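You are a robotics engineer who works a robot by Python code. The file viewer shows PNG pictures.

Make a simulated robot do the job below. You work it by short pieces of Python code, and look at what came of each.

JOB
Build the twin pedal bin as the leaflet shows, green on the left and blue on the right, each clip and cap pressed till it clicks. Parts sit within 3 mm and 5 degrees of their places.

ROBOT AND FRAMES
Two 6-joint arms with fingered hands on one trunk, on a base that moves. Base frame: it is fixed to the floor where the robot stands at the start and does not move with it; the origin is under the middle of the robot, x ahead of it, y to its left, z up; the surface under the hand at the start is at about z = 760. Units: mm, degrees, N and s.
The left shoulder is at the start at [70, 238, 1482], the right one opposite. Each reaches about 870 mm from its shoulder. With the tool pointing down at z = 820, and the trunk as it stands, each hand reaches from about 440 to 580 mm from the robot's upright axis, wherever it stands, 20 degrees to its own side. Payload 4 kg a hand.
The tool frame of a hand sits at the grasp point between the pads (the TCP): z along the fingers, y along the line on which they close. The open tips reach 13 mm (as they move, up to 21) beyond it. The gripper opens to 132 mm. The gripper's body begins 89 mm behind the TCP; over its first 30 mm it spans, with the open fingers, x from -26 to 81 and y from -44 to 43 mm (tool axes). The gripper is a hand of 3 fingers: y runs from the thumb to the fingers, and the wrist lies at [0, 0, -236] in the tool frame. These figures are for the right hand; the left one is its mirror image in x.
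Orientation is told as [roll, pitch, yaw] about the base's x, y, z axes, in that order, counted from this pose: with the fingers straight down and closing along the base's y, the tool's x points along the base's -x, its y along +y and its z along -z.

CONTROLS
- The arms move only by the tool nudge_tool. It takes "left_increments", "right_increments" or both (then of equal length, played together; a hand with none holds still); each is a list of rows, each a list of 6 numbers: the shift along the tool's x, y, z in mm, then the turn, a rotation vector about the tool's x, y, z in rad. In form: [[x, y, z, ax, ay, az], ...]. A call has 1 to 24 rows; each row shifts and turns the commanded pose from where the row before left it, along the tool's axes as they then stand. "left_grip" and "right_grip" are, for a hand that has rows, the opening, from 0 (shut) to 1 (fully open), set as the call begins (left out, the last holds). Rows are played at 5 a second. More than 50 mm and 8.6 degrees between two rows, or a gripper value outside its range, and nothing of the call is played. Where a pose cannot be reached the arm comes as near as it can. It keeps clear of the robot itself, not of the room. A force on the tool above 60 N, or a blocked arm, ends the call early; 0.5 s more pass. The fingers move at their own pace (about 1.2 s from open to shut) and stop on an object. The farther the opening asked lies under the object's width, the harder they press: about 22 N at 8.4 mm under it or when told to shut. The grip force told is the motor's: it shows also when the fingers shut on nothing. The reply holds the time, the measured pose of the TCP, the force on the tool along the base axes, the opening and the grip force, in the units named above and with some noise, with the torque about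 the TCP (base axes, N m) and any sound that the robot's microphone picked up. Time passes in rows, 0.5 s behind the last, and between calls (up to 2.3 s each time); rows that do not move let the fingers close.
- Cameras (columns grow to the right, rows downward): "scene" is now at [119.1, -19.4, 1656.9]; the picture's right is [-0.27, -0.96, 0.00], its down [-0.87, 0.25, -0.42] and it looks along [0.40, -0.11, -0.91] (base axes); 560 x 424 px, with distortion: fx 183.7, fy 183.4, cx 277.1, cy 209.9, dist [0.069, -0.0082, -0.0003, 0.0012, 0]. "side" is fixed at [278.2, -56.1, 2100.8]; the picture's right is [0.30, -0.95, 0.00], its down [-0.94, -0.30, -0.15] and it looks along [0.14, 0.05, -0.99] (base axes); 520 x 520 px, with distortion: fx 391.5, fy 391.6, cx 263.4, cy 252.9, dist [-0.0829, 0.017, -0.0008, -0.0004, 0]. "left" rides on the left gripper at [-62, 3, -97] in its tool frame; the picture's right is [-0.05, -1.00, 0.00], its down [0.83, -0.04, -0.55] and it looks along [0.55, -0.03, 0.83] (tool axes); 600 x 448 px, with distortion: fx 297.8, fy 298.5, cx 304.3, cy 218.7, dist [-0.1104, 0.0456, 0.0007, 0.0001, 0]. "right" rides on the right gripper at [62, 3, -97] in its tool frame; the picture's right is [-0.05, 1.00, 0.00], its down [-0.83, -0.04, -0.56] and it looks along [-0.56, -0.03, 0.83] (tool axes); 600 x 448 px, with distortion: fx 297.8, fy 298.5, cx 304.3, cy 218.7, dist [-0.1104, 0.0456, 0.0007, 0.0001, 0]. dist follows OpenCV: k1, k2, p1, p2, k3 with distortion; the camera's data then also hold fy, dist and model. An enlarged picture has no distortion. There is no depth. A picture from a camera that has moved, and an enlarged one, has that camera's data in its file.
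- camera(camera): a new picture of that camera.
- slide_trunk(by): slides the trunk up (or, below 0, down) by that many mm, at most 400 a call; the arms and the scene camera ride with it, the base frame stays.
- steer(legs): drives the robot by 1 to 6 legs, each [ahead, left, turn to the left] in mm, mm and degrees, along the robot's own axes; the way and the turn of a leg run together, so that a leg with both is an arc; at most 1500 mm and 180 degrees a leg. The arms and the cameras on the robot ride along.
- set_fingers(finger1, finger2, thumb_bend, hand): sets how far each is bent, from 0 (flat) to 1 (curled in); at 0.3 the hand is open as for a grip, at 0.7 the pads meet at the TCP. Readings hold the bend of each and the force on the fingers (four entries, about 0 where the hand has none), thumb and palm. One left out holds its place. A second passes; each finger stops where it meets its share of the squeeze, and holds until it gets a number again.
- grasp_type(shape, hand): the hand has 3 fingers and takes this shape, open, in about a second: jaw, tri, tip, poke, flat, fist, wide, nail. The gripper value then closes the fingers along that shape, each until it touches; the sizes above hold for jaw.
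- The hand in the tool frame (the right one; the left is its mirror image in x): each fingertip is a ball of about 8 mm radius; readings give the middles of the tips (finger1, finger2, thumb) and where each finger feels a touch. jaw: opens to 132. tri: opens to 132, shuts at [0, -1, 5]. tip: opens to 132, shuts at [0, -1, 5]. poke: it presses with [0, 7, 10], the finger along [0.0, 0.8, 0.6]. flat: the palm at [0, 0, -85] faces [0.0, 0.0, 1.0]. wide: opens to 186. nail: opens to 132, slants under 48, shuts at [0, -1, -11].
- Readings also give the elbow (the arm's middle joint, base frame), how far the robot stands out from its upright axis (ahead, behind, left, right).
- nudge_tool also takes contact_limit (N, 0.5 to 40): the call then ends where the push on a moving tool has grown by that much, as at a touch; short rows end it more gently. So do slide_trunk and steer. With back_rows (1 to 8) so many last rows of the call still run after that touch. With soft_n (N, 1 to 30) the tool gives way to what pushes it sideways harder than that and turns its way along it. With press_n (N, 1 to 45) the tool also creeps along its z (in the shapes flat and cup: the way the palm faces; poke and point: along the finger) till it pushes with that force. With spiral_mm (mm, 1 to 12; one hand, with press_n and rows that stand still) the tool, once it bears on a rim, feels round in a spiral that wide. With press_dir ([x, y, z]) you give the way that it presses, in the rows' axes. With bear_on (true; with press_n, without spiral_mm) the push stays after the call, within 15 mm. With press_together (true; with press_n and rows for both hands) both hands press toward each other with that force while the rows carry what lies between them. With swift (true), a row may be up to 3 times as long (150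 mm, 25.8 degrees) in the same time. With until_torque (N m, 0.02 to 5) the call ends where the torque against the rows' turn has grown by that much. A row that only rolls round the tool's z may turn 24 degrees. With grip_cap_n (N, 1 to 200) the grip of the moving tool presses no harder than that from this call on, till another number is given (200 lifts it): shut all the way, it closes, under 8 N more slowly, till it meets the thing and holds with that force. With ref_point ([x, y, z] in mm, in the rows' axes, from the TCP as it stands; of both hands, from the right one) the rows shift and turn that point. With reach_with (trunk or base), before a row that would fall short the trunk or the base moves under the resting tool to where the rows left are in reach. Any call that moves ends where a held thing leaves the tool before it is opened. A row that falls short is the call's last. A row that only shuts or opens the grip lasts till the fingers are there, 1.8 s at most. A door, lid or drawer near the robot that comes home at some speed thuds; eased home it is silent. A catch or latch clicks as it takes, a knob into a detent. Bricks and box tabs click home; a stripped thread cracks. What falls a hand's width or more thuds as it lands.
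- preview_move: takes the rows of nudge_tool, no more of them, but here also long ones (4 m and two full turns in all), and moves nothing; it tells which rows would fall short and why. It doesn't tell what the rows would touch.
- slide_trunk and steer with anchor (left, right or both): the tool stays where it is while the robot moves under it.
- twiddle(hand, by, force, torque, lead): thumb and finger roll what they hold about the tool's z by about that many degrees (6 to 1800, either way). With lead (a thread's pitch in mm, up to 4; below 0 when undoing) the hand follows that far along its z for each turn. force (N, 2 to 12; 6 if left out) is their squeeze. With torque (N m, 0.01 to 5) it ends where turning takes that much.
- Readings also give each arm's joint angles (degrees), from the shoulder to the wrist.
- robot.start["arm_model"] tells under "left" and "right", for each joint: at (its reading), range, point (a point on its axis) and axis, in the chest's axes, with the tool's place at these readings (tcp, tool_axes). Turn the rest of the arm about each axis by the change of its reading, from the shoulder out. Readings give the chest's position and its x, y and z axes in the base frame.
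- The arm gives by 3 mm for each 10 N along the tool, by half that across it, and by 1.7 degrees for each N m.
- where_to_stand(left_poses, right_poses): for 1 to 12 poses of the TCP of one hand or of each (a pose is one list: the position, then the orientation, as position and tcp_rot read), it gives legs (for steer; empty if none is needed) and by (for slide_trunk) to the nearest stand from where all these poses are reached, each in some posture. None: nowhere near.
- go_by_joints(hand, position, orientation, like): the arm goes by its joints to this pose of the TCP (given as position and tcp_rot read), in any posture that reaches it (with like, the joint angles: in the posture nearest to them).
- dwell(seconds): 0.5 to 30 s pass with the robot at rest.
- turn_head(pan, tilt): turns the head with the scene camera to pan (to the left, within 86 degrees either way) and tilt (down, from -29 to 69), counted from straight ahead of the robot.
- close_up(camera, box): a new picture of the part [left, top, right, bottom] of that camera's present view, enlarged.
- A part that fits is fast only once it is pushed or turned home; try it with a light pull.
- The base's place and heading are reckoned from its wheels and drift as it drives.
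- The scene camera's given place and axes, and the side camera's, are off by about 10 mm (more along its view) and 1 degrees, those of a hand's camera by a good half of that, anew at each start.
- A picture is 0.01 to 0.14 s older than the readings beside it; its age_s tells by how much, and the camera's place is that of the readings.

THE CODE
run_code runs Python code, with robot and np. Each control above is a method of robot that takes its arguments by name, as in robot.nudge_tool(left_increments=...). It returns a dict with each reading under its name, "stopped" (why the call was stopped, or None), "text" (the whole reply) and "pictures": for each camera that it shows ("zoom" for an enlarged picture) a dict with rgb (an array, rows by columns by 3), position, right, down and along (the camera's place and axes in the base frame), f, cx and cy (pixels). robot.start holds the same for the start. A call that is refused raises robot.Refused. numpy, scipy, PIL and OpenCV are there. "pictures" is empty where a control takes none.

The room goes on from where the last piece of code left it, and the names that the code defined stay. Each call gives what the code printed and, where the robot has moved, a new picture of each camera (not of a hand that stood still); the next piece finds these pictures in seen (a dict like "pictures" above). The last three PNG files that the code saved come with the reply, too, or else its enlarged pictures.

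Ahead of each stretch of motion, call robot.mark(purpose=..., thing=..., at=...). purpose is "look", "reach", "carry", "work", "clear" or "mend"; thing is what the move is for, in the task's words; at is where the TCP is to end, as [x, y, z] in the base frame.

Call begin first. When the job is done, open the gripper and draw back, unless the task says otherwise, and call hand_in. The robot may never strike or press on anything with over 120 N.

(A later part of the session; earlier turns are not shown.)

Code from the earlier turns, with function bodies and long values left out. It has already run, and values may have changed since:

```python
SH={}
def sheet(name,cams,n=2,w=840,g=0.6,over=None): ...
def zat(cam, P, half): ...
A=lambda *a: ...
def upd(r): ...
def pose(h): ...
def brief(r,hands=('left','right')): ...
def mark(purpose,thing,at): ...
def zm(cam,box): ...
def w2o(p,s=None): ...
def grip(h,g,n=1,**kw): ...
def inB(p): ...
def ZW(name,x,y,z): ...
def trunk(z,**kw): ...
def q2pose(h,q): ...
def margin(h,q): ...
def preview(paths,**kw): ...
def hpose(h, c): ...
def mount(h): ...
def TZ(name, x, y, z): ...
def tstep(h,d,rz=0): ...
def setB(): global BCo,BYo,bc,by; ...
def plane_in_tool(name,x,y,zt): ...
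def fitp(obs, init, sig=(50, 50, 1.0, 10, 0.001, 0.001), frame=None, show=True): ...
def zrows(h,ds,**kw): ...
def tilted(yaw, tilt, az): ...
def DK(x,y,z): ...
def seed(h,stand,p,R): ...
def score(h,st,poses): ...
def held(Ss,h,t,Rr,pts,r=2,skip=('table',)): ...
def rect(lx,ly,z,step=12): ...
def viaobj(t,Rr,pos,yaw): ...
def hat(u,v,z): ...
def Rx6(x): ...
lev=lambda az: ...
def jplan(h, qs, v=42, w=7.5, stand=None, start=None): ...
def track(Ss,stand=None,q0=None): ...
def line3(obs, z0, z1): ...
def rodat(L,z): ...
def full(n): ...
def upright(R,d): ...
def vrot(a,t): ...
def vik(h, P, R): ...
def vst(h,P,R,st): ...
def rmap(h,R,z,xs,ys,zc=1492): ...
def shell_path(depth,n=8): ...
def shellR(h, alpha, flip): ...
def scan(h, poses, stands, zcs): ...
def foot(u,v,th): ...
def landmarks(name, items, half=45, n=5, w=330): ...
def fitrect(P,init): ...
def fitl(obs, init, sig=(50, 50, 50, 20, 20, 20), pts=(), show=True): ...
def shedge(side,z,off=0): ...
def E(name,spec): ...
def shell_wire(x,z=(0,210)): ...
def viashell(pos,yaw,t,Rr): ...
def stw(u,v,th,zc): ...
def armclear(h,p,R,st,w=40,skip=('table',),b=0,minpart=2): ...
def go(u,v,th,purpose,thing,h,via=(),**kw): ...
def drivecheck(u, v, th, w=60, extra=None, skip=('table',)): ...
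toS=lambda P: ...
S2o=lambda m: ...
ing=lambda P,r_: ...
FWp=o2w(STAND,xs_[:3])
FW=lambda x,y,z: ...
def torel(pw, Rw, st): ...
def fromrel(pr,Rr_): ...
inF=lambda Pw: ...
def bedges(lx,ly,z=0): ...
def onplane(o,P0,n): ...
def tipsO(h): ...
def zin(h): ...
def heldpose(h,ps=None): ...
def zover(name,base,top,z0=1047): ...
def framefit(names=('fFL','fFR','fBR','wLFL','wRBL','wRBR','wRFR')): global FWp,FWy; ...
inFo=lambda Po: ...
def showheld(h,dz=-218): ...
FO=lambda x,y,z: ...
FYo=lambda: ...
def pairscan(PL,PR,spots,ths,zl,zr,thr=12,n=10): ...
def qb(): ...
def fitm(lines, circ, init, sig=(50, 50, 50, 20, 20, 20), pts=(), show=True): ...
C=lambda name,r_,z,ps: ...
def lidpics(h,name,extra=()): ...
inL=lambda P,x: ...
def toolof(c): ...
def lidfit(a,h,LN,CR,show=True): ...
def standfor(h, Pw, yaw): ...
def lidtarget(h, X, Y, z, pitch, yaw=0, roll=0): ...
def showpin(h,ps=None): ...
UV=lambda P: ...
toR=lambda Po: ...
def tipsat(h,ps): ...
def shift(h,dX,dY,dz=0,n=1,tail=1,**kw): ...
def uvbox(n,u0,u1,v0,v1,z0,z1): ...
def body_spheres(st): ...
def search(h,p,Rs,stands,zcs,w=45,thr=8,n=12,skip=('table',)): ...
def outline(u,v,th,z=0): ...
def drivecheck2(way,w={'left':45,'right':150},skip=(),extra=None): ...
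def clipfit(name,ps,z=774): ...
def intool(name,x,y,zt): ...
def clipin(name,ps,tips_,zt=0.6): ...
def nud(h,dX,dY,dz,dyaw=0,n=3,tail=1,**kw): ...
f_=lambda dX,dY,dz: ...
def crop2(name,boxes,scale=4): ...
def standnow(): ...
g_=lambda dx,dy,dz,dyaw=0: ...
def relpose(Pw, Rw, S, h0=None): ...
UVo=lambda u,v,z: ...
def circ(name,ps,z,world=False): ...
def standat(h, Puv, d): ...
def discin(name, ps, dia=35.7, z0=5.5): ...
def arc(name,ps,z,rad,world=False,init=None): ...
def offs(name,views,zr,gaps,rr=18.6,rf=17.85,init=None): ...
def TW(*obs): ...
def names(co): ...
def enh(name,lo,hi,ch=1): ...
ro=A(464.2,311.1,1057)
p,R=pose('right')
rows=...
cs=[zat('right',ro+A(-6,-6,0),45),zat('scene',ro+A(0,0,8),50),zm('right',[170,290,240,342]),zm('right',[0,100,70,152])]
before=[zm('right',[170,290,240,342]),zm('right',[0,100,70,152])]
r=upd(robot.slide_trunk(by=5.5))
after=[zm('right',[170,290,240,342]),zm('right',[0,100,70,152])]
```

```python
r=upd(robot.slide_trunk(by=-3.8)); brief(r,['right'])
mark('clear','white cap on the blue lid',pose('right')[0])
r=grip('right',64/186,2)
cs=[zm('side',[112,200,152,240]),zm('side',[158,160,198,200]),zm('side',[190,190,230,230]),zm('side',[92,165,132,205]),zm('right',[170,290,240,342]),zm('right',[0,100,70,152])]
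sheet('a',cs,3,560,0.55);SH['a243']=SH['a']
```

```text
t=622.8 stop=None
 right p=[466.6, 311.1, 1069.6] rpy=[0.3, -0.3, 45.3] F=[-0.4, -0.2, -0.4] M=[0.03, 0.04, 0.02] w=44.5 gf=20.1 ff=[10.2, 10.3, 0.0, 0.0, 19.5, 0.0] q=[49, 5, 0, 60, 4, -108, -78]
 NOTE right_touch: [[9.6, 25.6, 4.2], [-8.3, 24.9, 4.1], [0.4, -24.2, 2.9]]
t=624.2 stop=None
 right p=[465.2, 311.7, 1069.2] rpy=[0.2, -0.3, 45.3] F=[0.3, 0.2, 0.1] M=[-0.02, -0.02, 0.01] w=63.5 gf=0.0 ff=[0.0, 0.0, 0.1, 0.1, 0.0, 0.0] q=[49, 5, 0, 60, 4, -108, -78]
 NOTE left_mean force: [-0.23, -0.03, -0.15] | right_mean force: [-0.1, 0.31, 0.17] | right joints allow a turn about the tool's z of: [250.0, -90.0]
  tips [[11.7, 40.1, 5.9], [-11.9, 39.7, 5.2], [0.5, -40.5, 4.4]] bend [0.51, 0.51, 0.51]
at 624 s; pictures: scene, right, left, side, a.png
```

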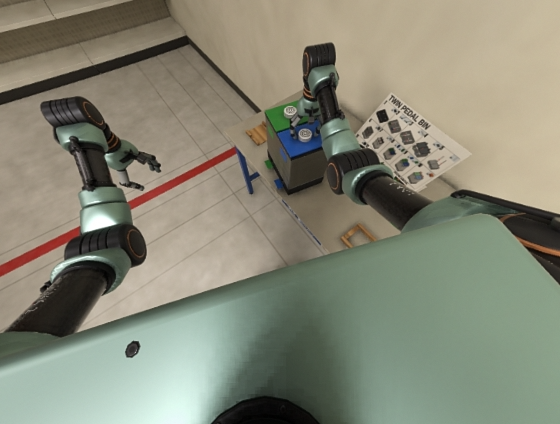

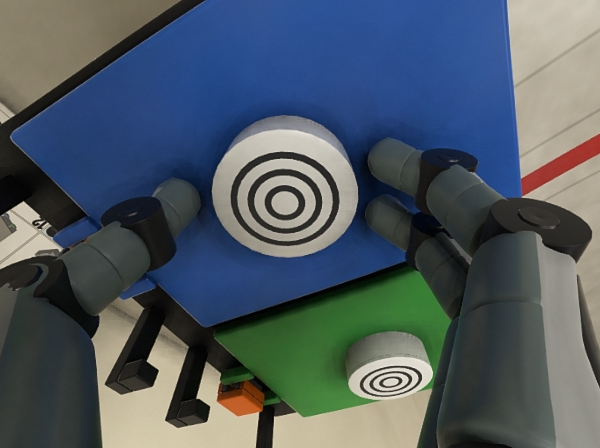

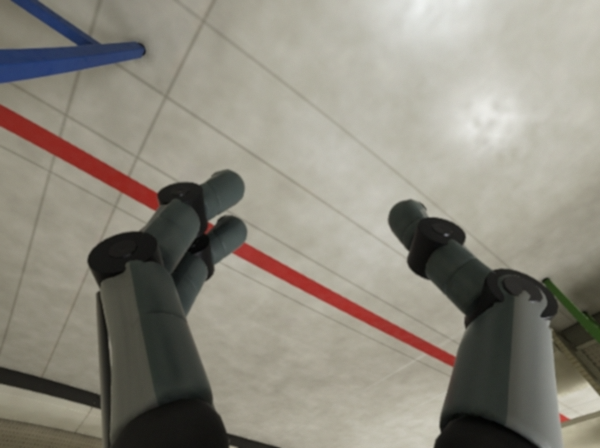

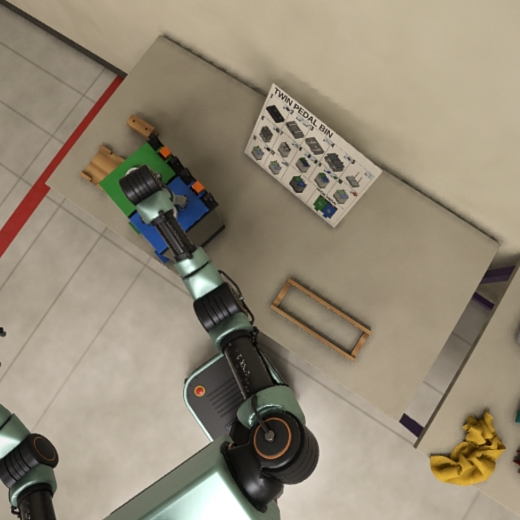

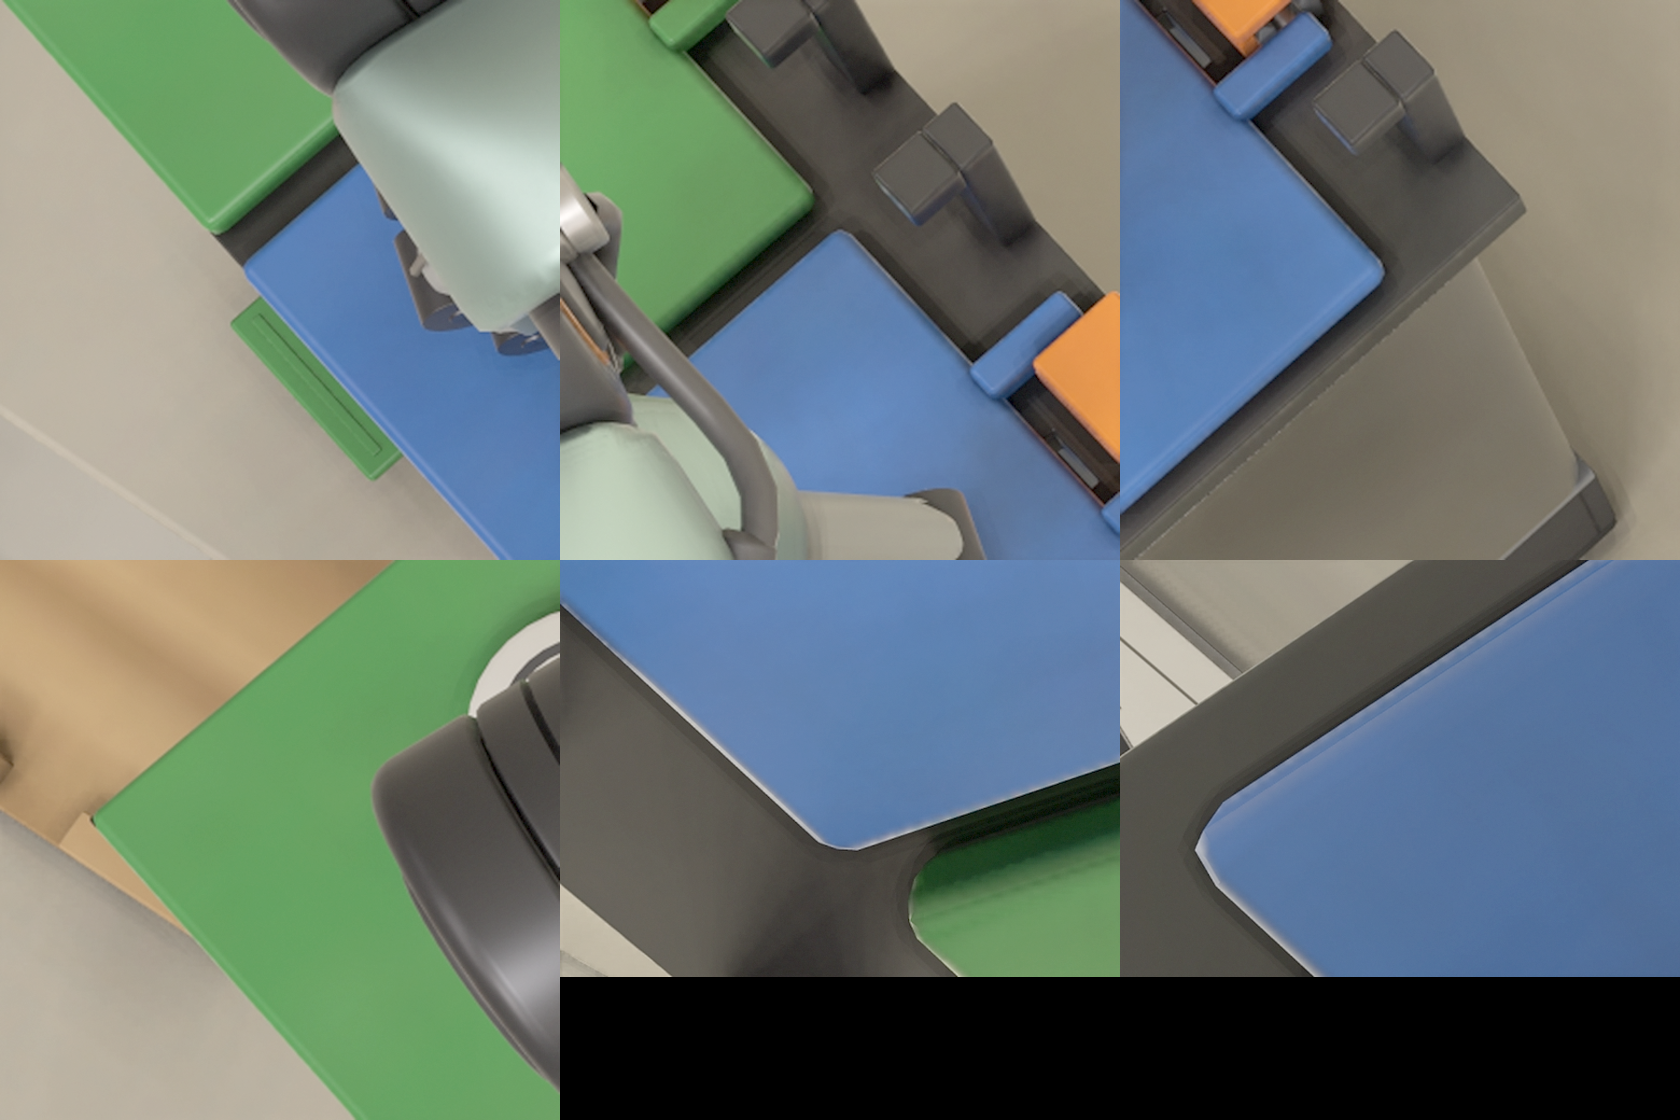

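```python
p,R=pose('right')
mark('clear','finished bin',A(p[0],p[1],1134))
trunk(1493)
print(pose('right')[0])
u_,v_,th_=standnow(); S=(u_-260*np.cos(np.radians(th_)),v_-260*np.sin(np.radians(th_)),th_)
drivecheck2([S],w={'left':66,'right':66})
```

```text
chest [-94.5, -104.1, 1491.8] None
[ 465.5  311.3 1136.6]
drive clearance [(('right', 'post3'), (64, 0, 0, 0.11)), (('right', 'bin'), (67, 0, 0, 0.0)), (('right', 'post2'), (84, 0, 0, 0.0)), (('body', 'stretchR'), (242, 7, 0, 0.0)), (('body', 'table'), (286, 8, 0, 0.0)), (('body', 'rack'), (379, 8, 0, 0.0)), (('body', 'table2'), (392, 8, 0, 0.89))]
at 626 s; pictures: scene, right, left, side
```

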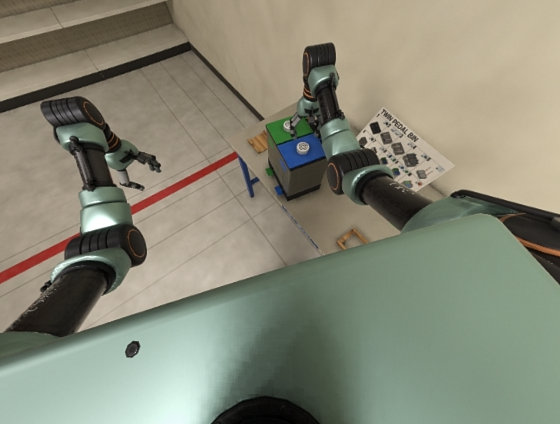

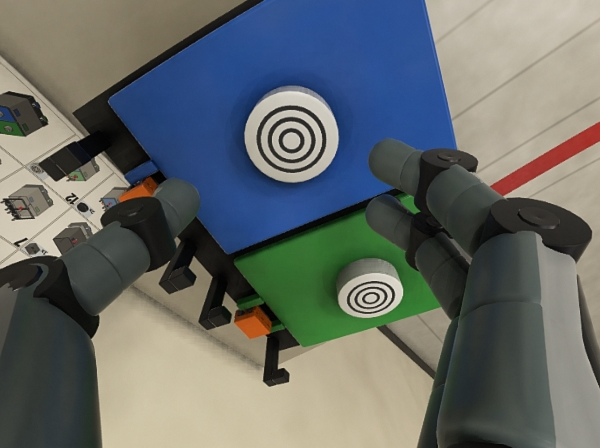

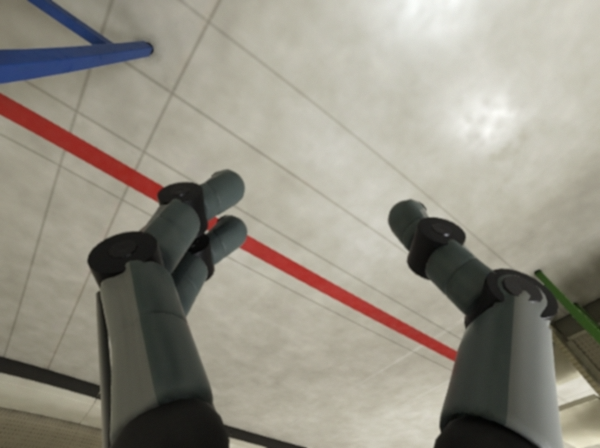

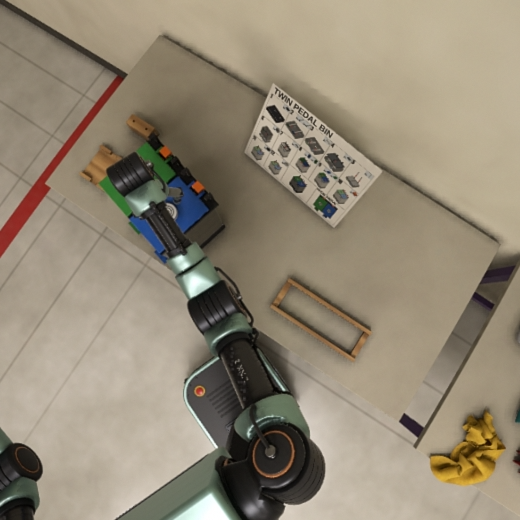

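```python
r=go(*S,'clear','finished bin','right')
cs=[zm('side',[85,120,235,270]),zat('scene',w2o(A(FWp[0],FWp[1],920)),300),zm('right',[100,0,600,373]),zm('side',[240,75,390,225])]
sheet('a',cs,2,840,0.7);SH['a244']=SH['a']
```

```text
legs [[-260.0, 0.0, -0.0]] -> [-230.4, -340.1, 60.7]
t=628.1 stop=None
 left p=[-203.6, 342.4, 1126.3] rpy=[0.3, 0.0, -63.7] F=[-1.1, 0.3, -0.2] M=[0.02, -0.03, 0.0] w=63.6 gf=0.1 ff=[0.0, 0.0, 0.1, 0.0, 0.0, 0.0] q=[41, 10, 0, 71, 8, -112, -38]
 right p=[331.6, 82.9, 1138.4] rpy=[0.2, -0.4, 45.5] F=[0.0, 0.0, -0.6] M=[0.04, 0.0, -0.01] w=63.5 gf=0.0 ff=[0.0, 0.1, 0.0, 0.0, 0.0, 0.0] q=[48, 5, 0, 60, 4, -108, -78]
stand uv [-231.3 -365.7] 70.12843116821269
at 628 s; pictures: scene, right, left, side, a.png
```

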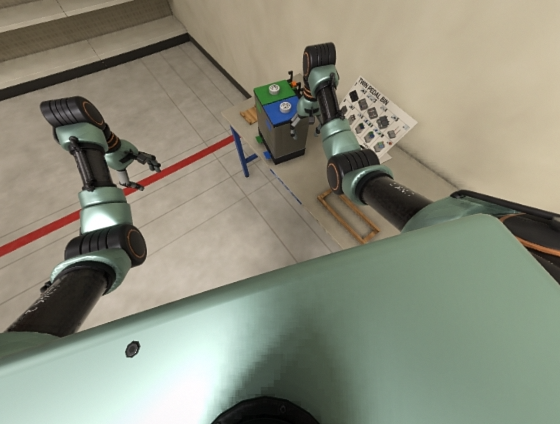

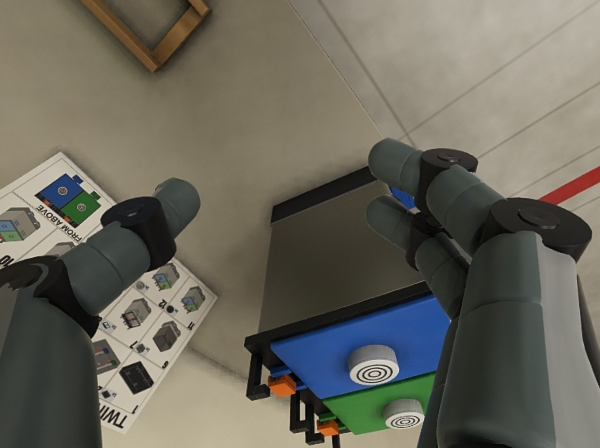

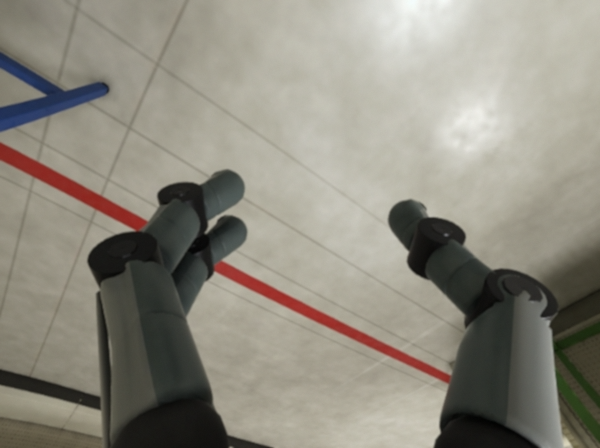

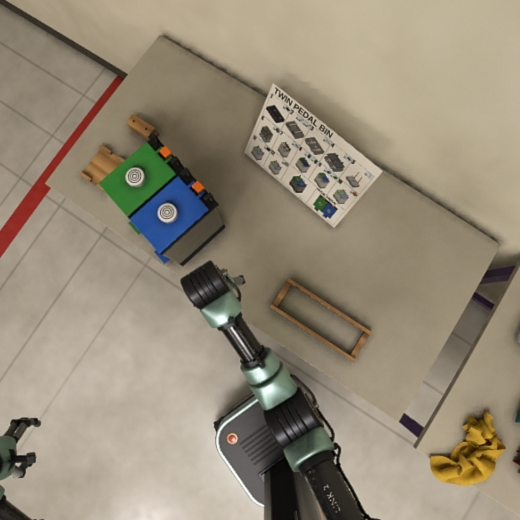

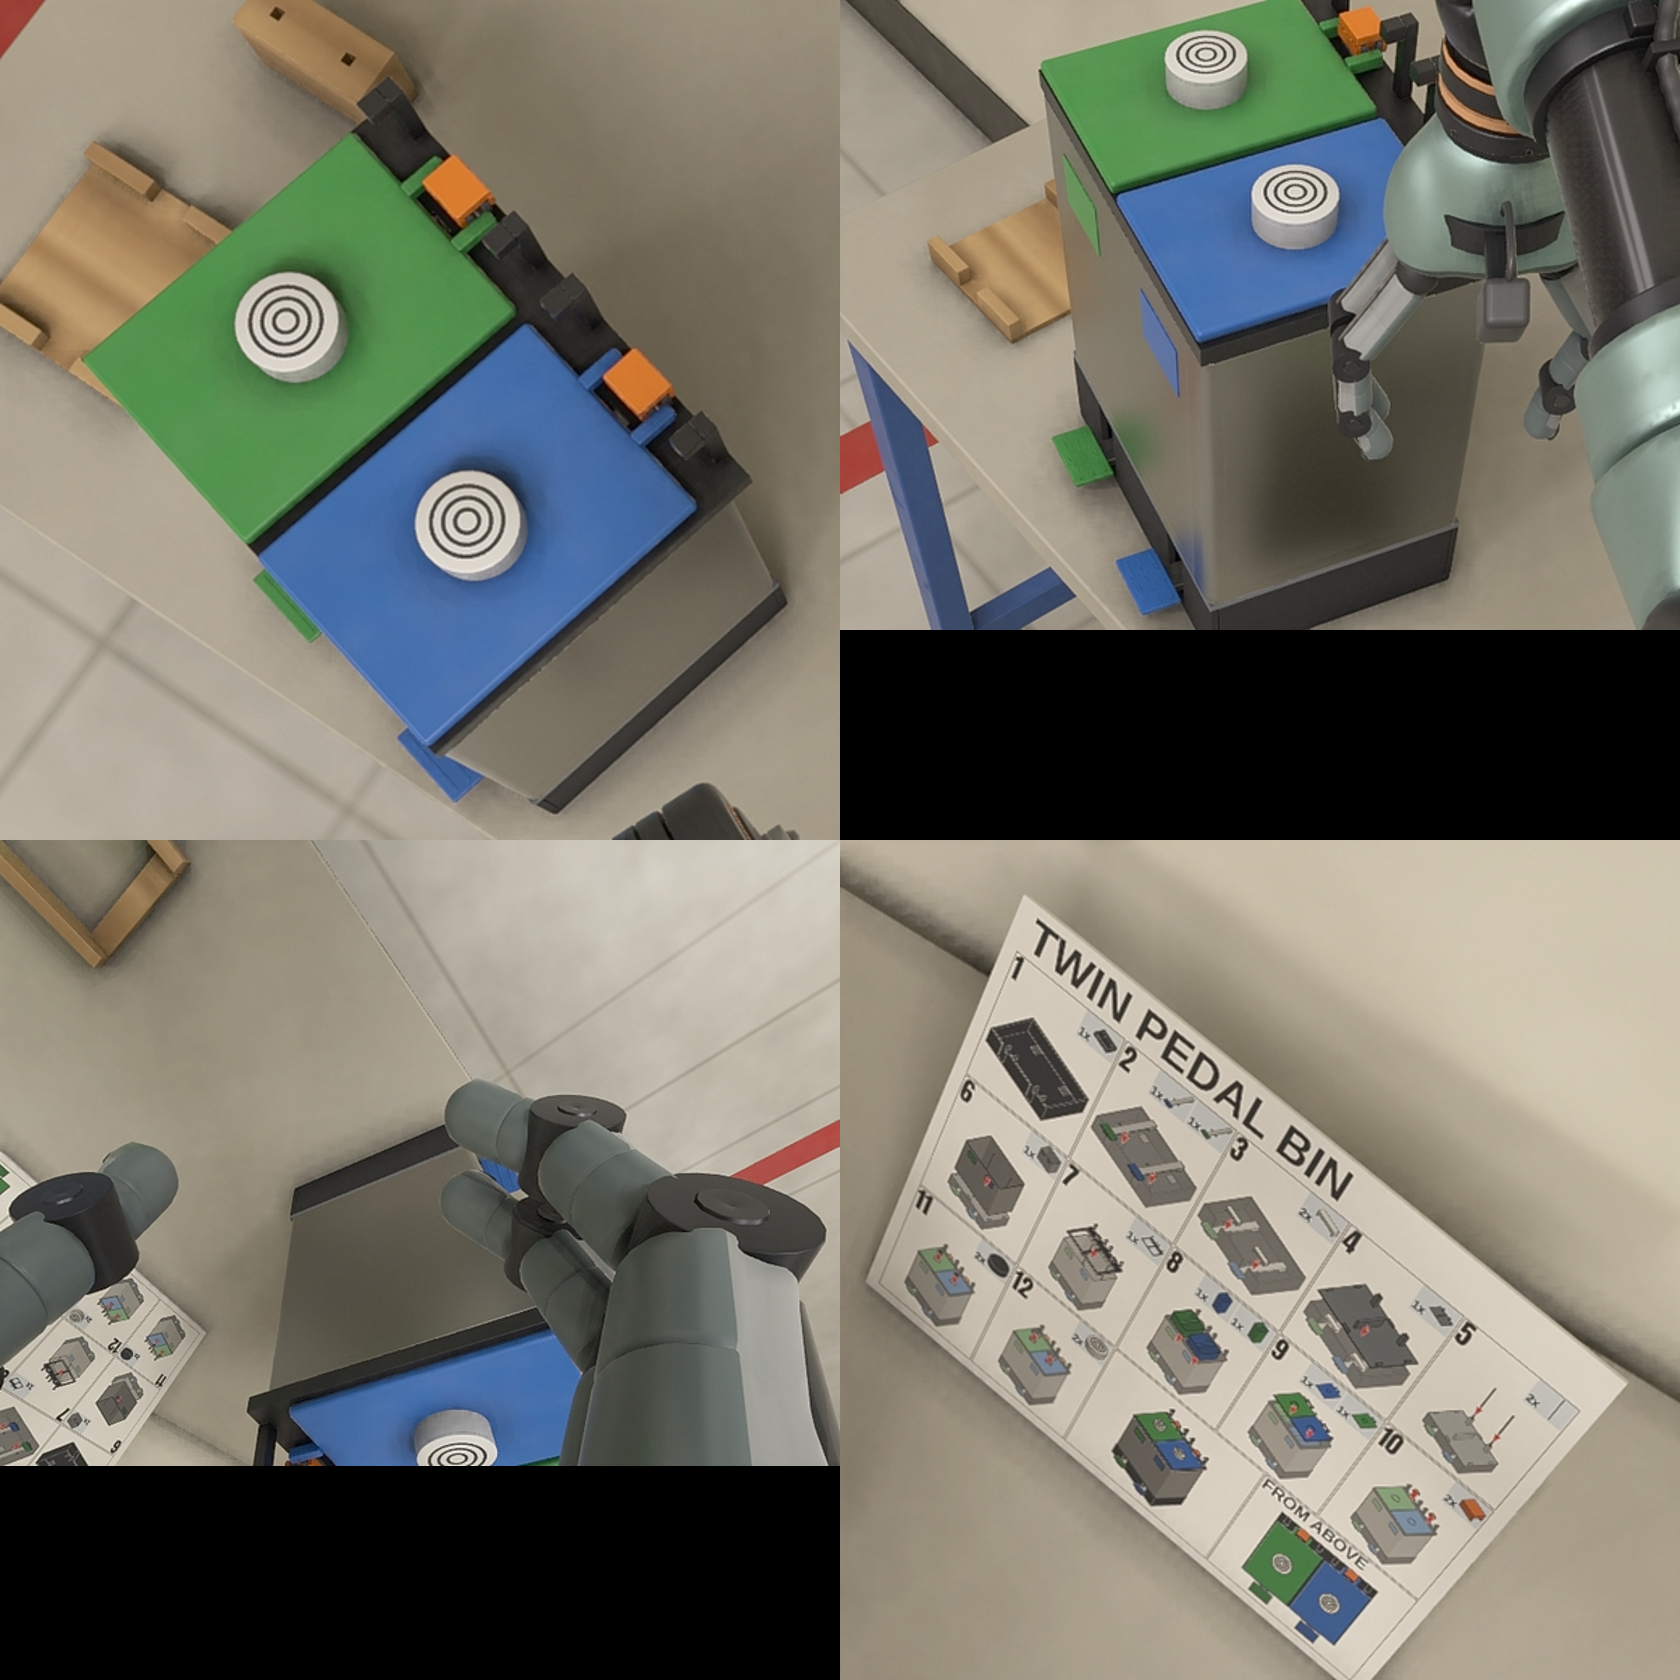

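```python
fr=[inF(ZW('a244',437,750,1044)),inF(ZW('a244',748,475,1044))]; off=np.mean([fr[0][:2]-A(-99,-139.4),fr[1][:2]-A(111.2,-139.4)],0); print('frame corners',np.round(fr,1),'offset',off)
for nm,px,z in [('green cap',(287,321),1069.5),('blue cap',(467,521),1069.5),('g FO',(84,357),1051),('g FI',(247,538),1051),('g BI',(513,311),1051),('g BO',(353,136),1051),('b FI',(259,556),1051),('b FO',(425,742),1051),('b BO',(694,505),1051),('b BI',(527,325),1051),('clip g',(456,185),1064),('clip b',(637,378),1064)]:
    print(nm,np.round(inF(ZW('a244',*px,z))[:2]-off,1))
cs=[zm('right',[230,330,400,448]),zm('right',[330,330,450,448])]
sheet('a',cs,2,840,0.6)
```

```text
frame corners [[ -97.5 -138.7 1044. ]
 [ 111.2 -138.9 1044. ]] offset [0.8 0.6]
green cap [-9.1 70.5]
blue cap [-10.  -69.5]
g FO [-98.  135.6]
g FI [-97.6   6. ]
g BI [79.1  4.9]
g BO [ 80.  132.9]
b FI [-99.2  -5.2]
b FO [ -99.3 -134.2]
b BO [  79.4 -134.6]
b BI [79.4 -5.6]
clip g [100.7  69.9]
clip b [101.  -69.7]
at 628 s; pictures: a.png
```

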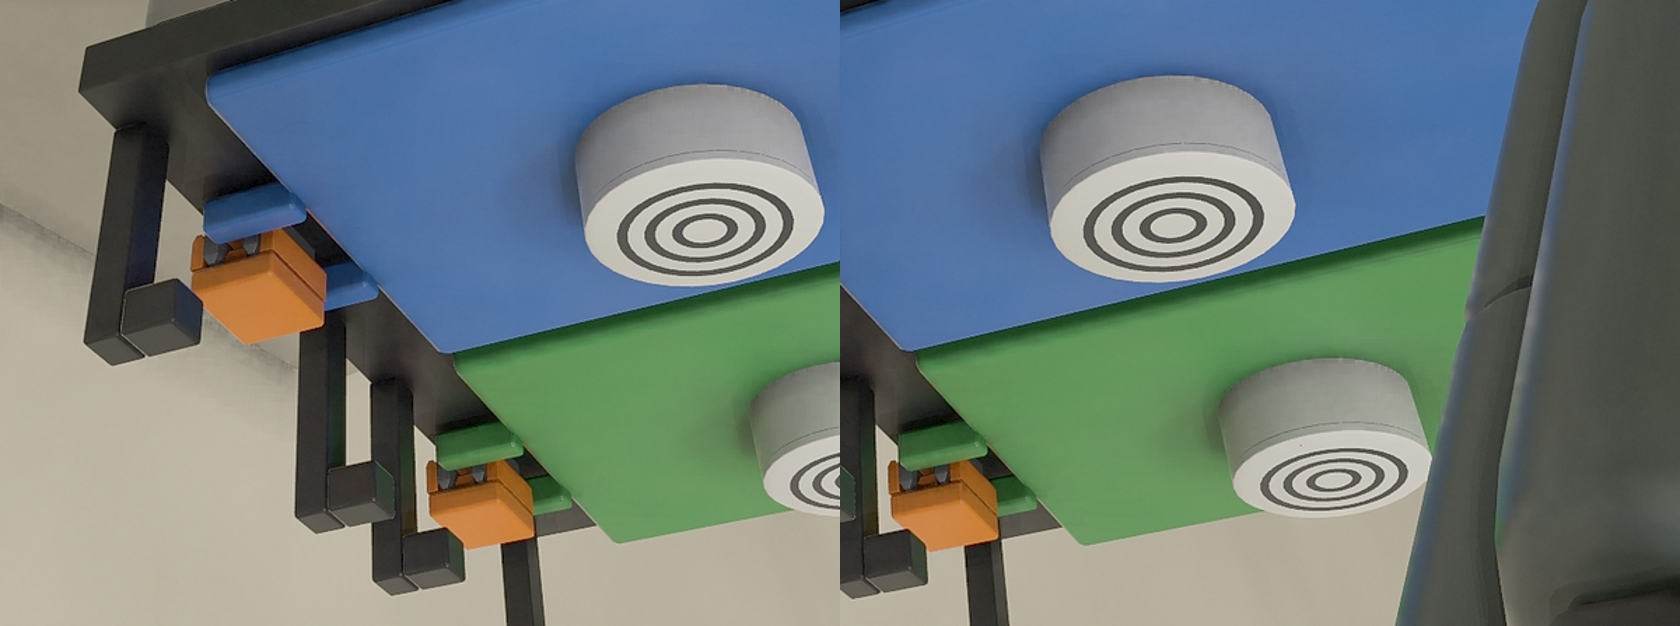

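Request:
hand_in()

```text
Handed in.
```

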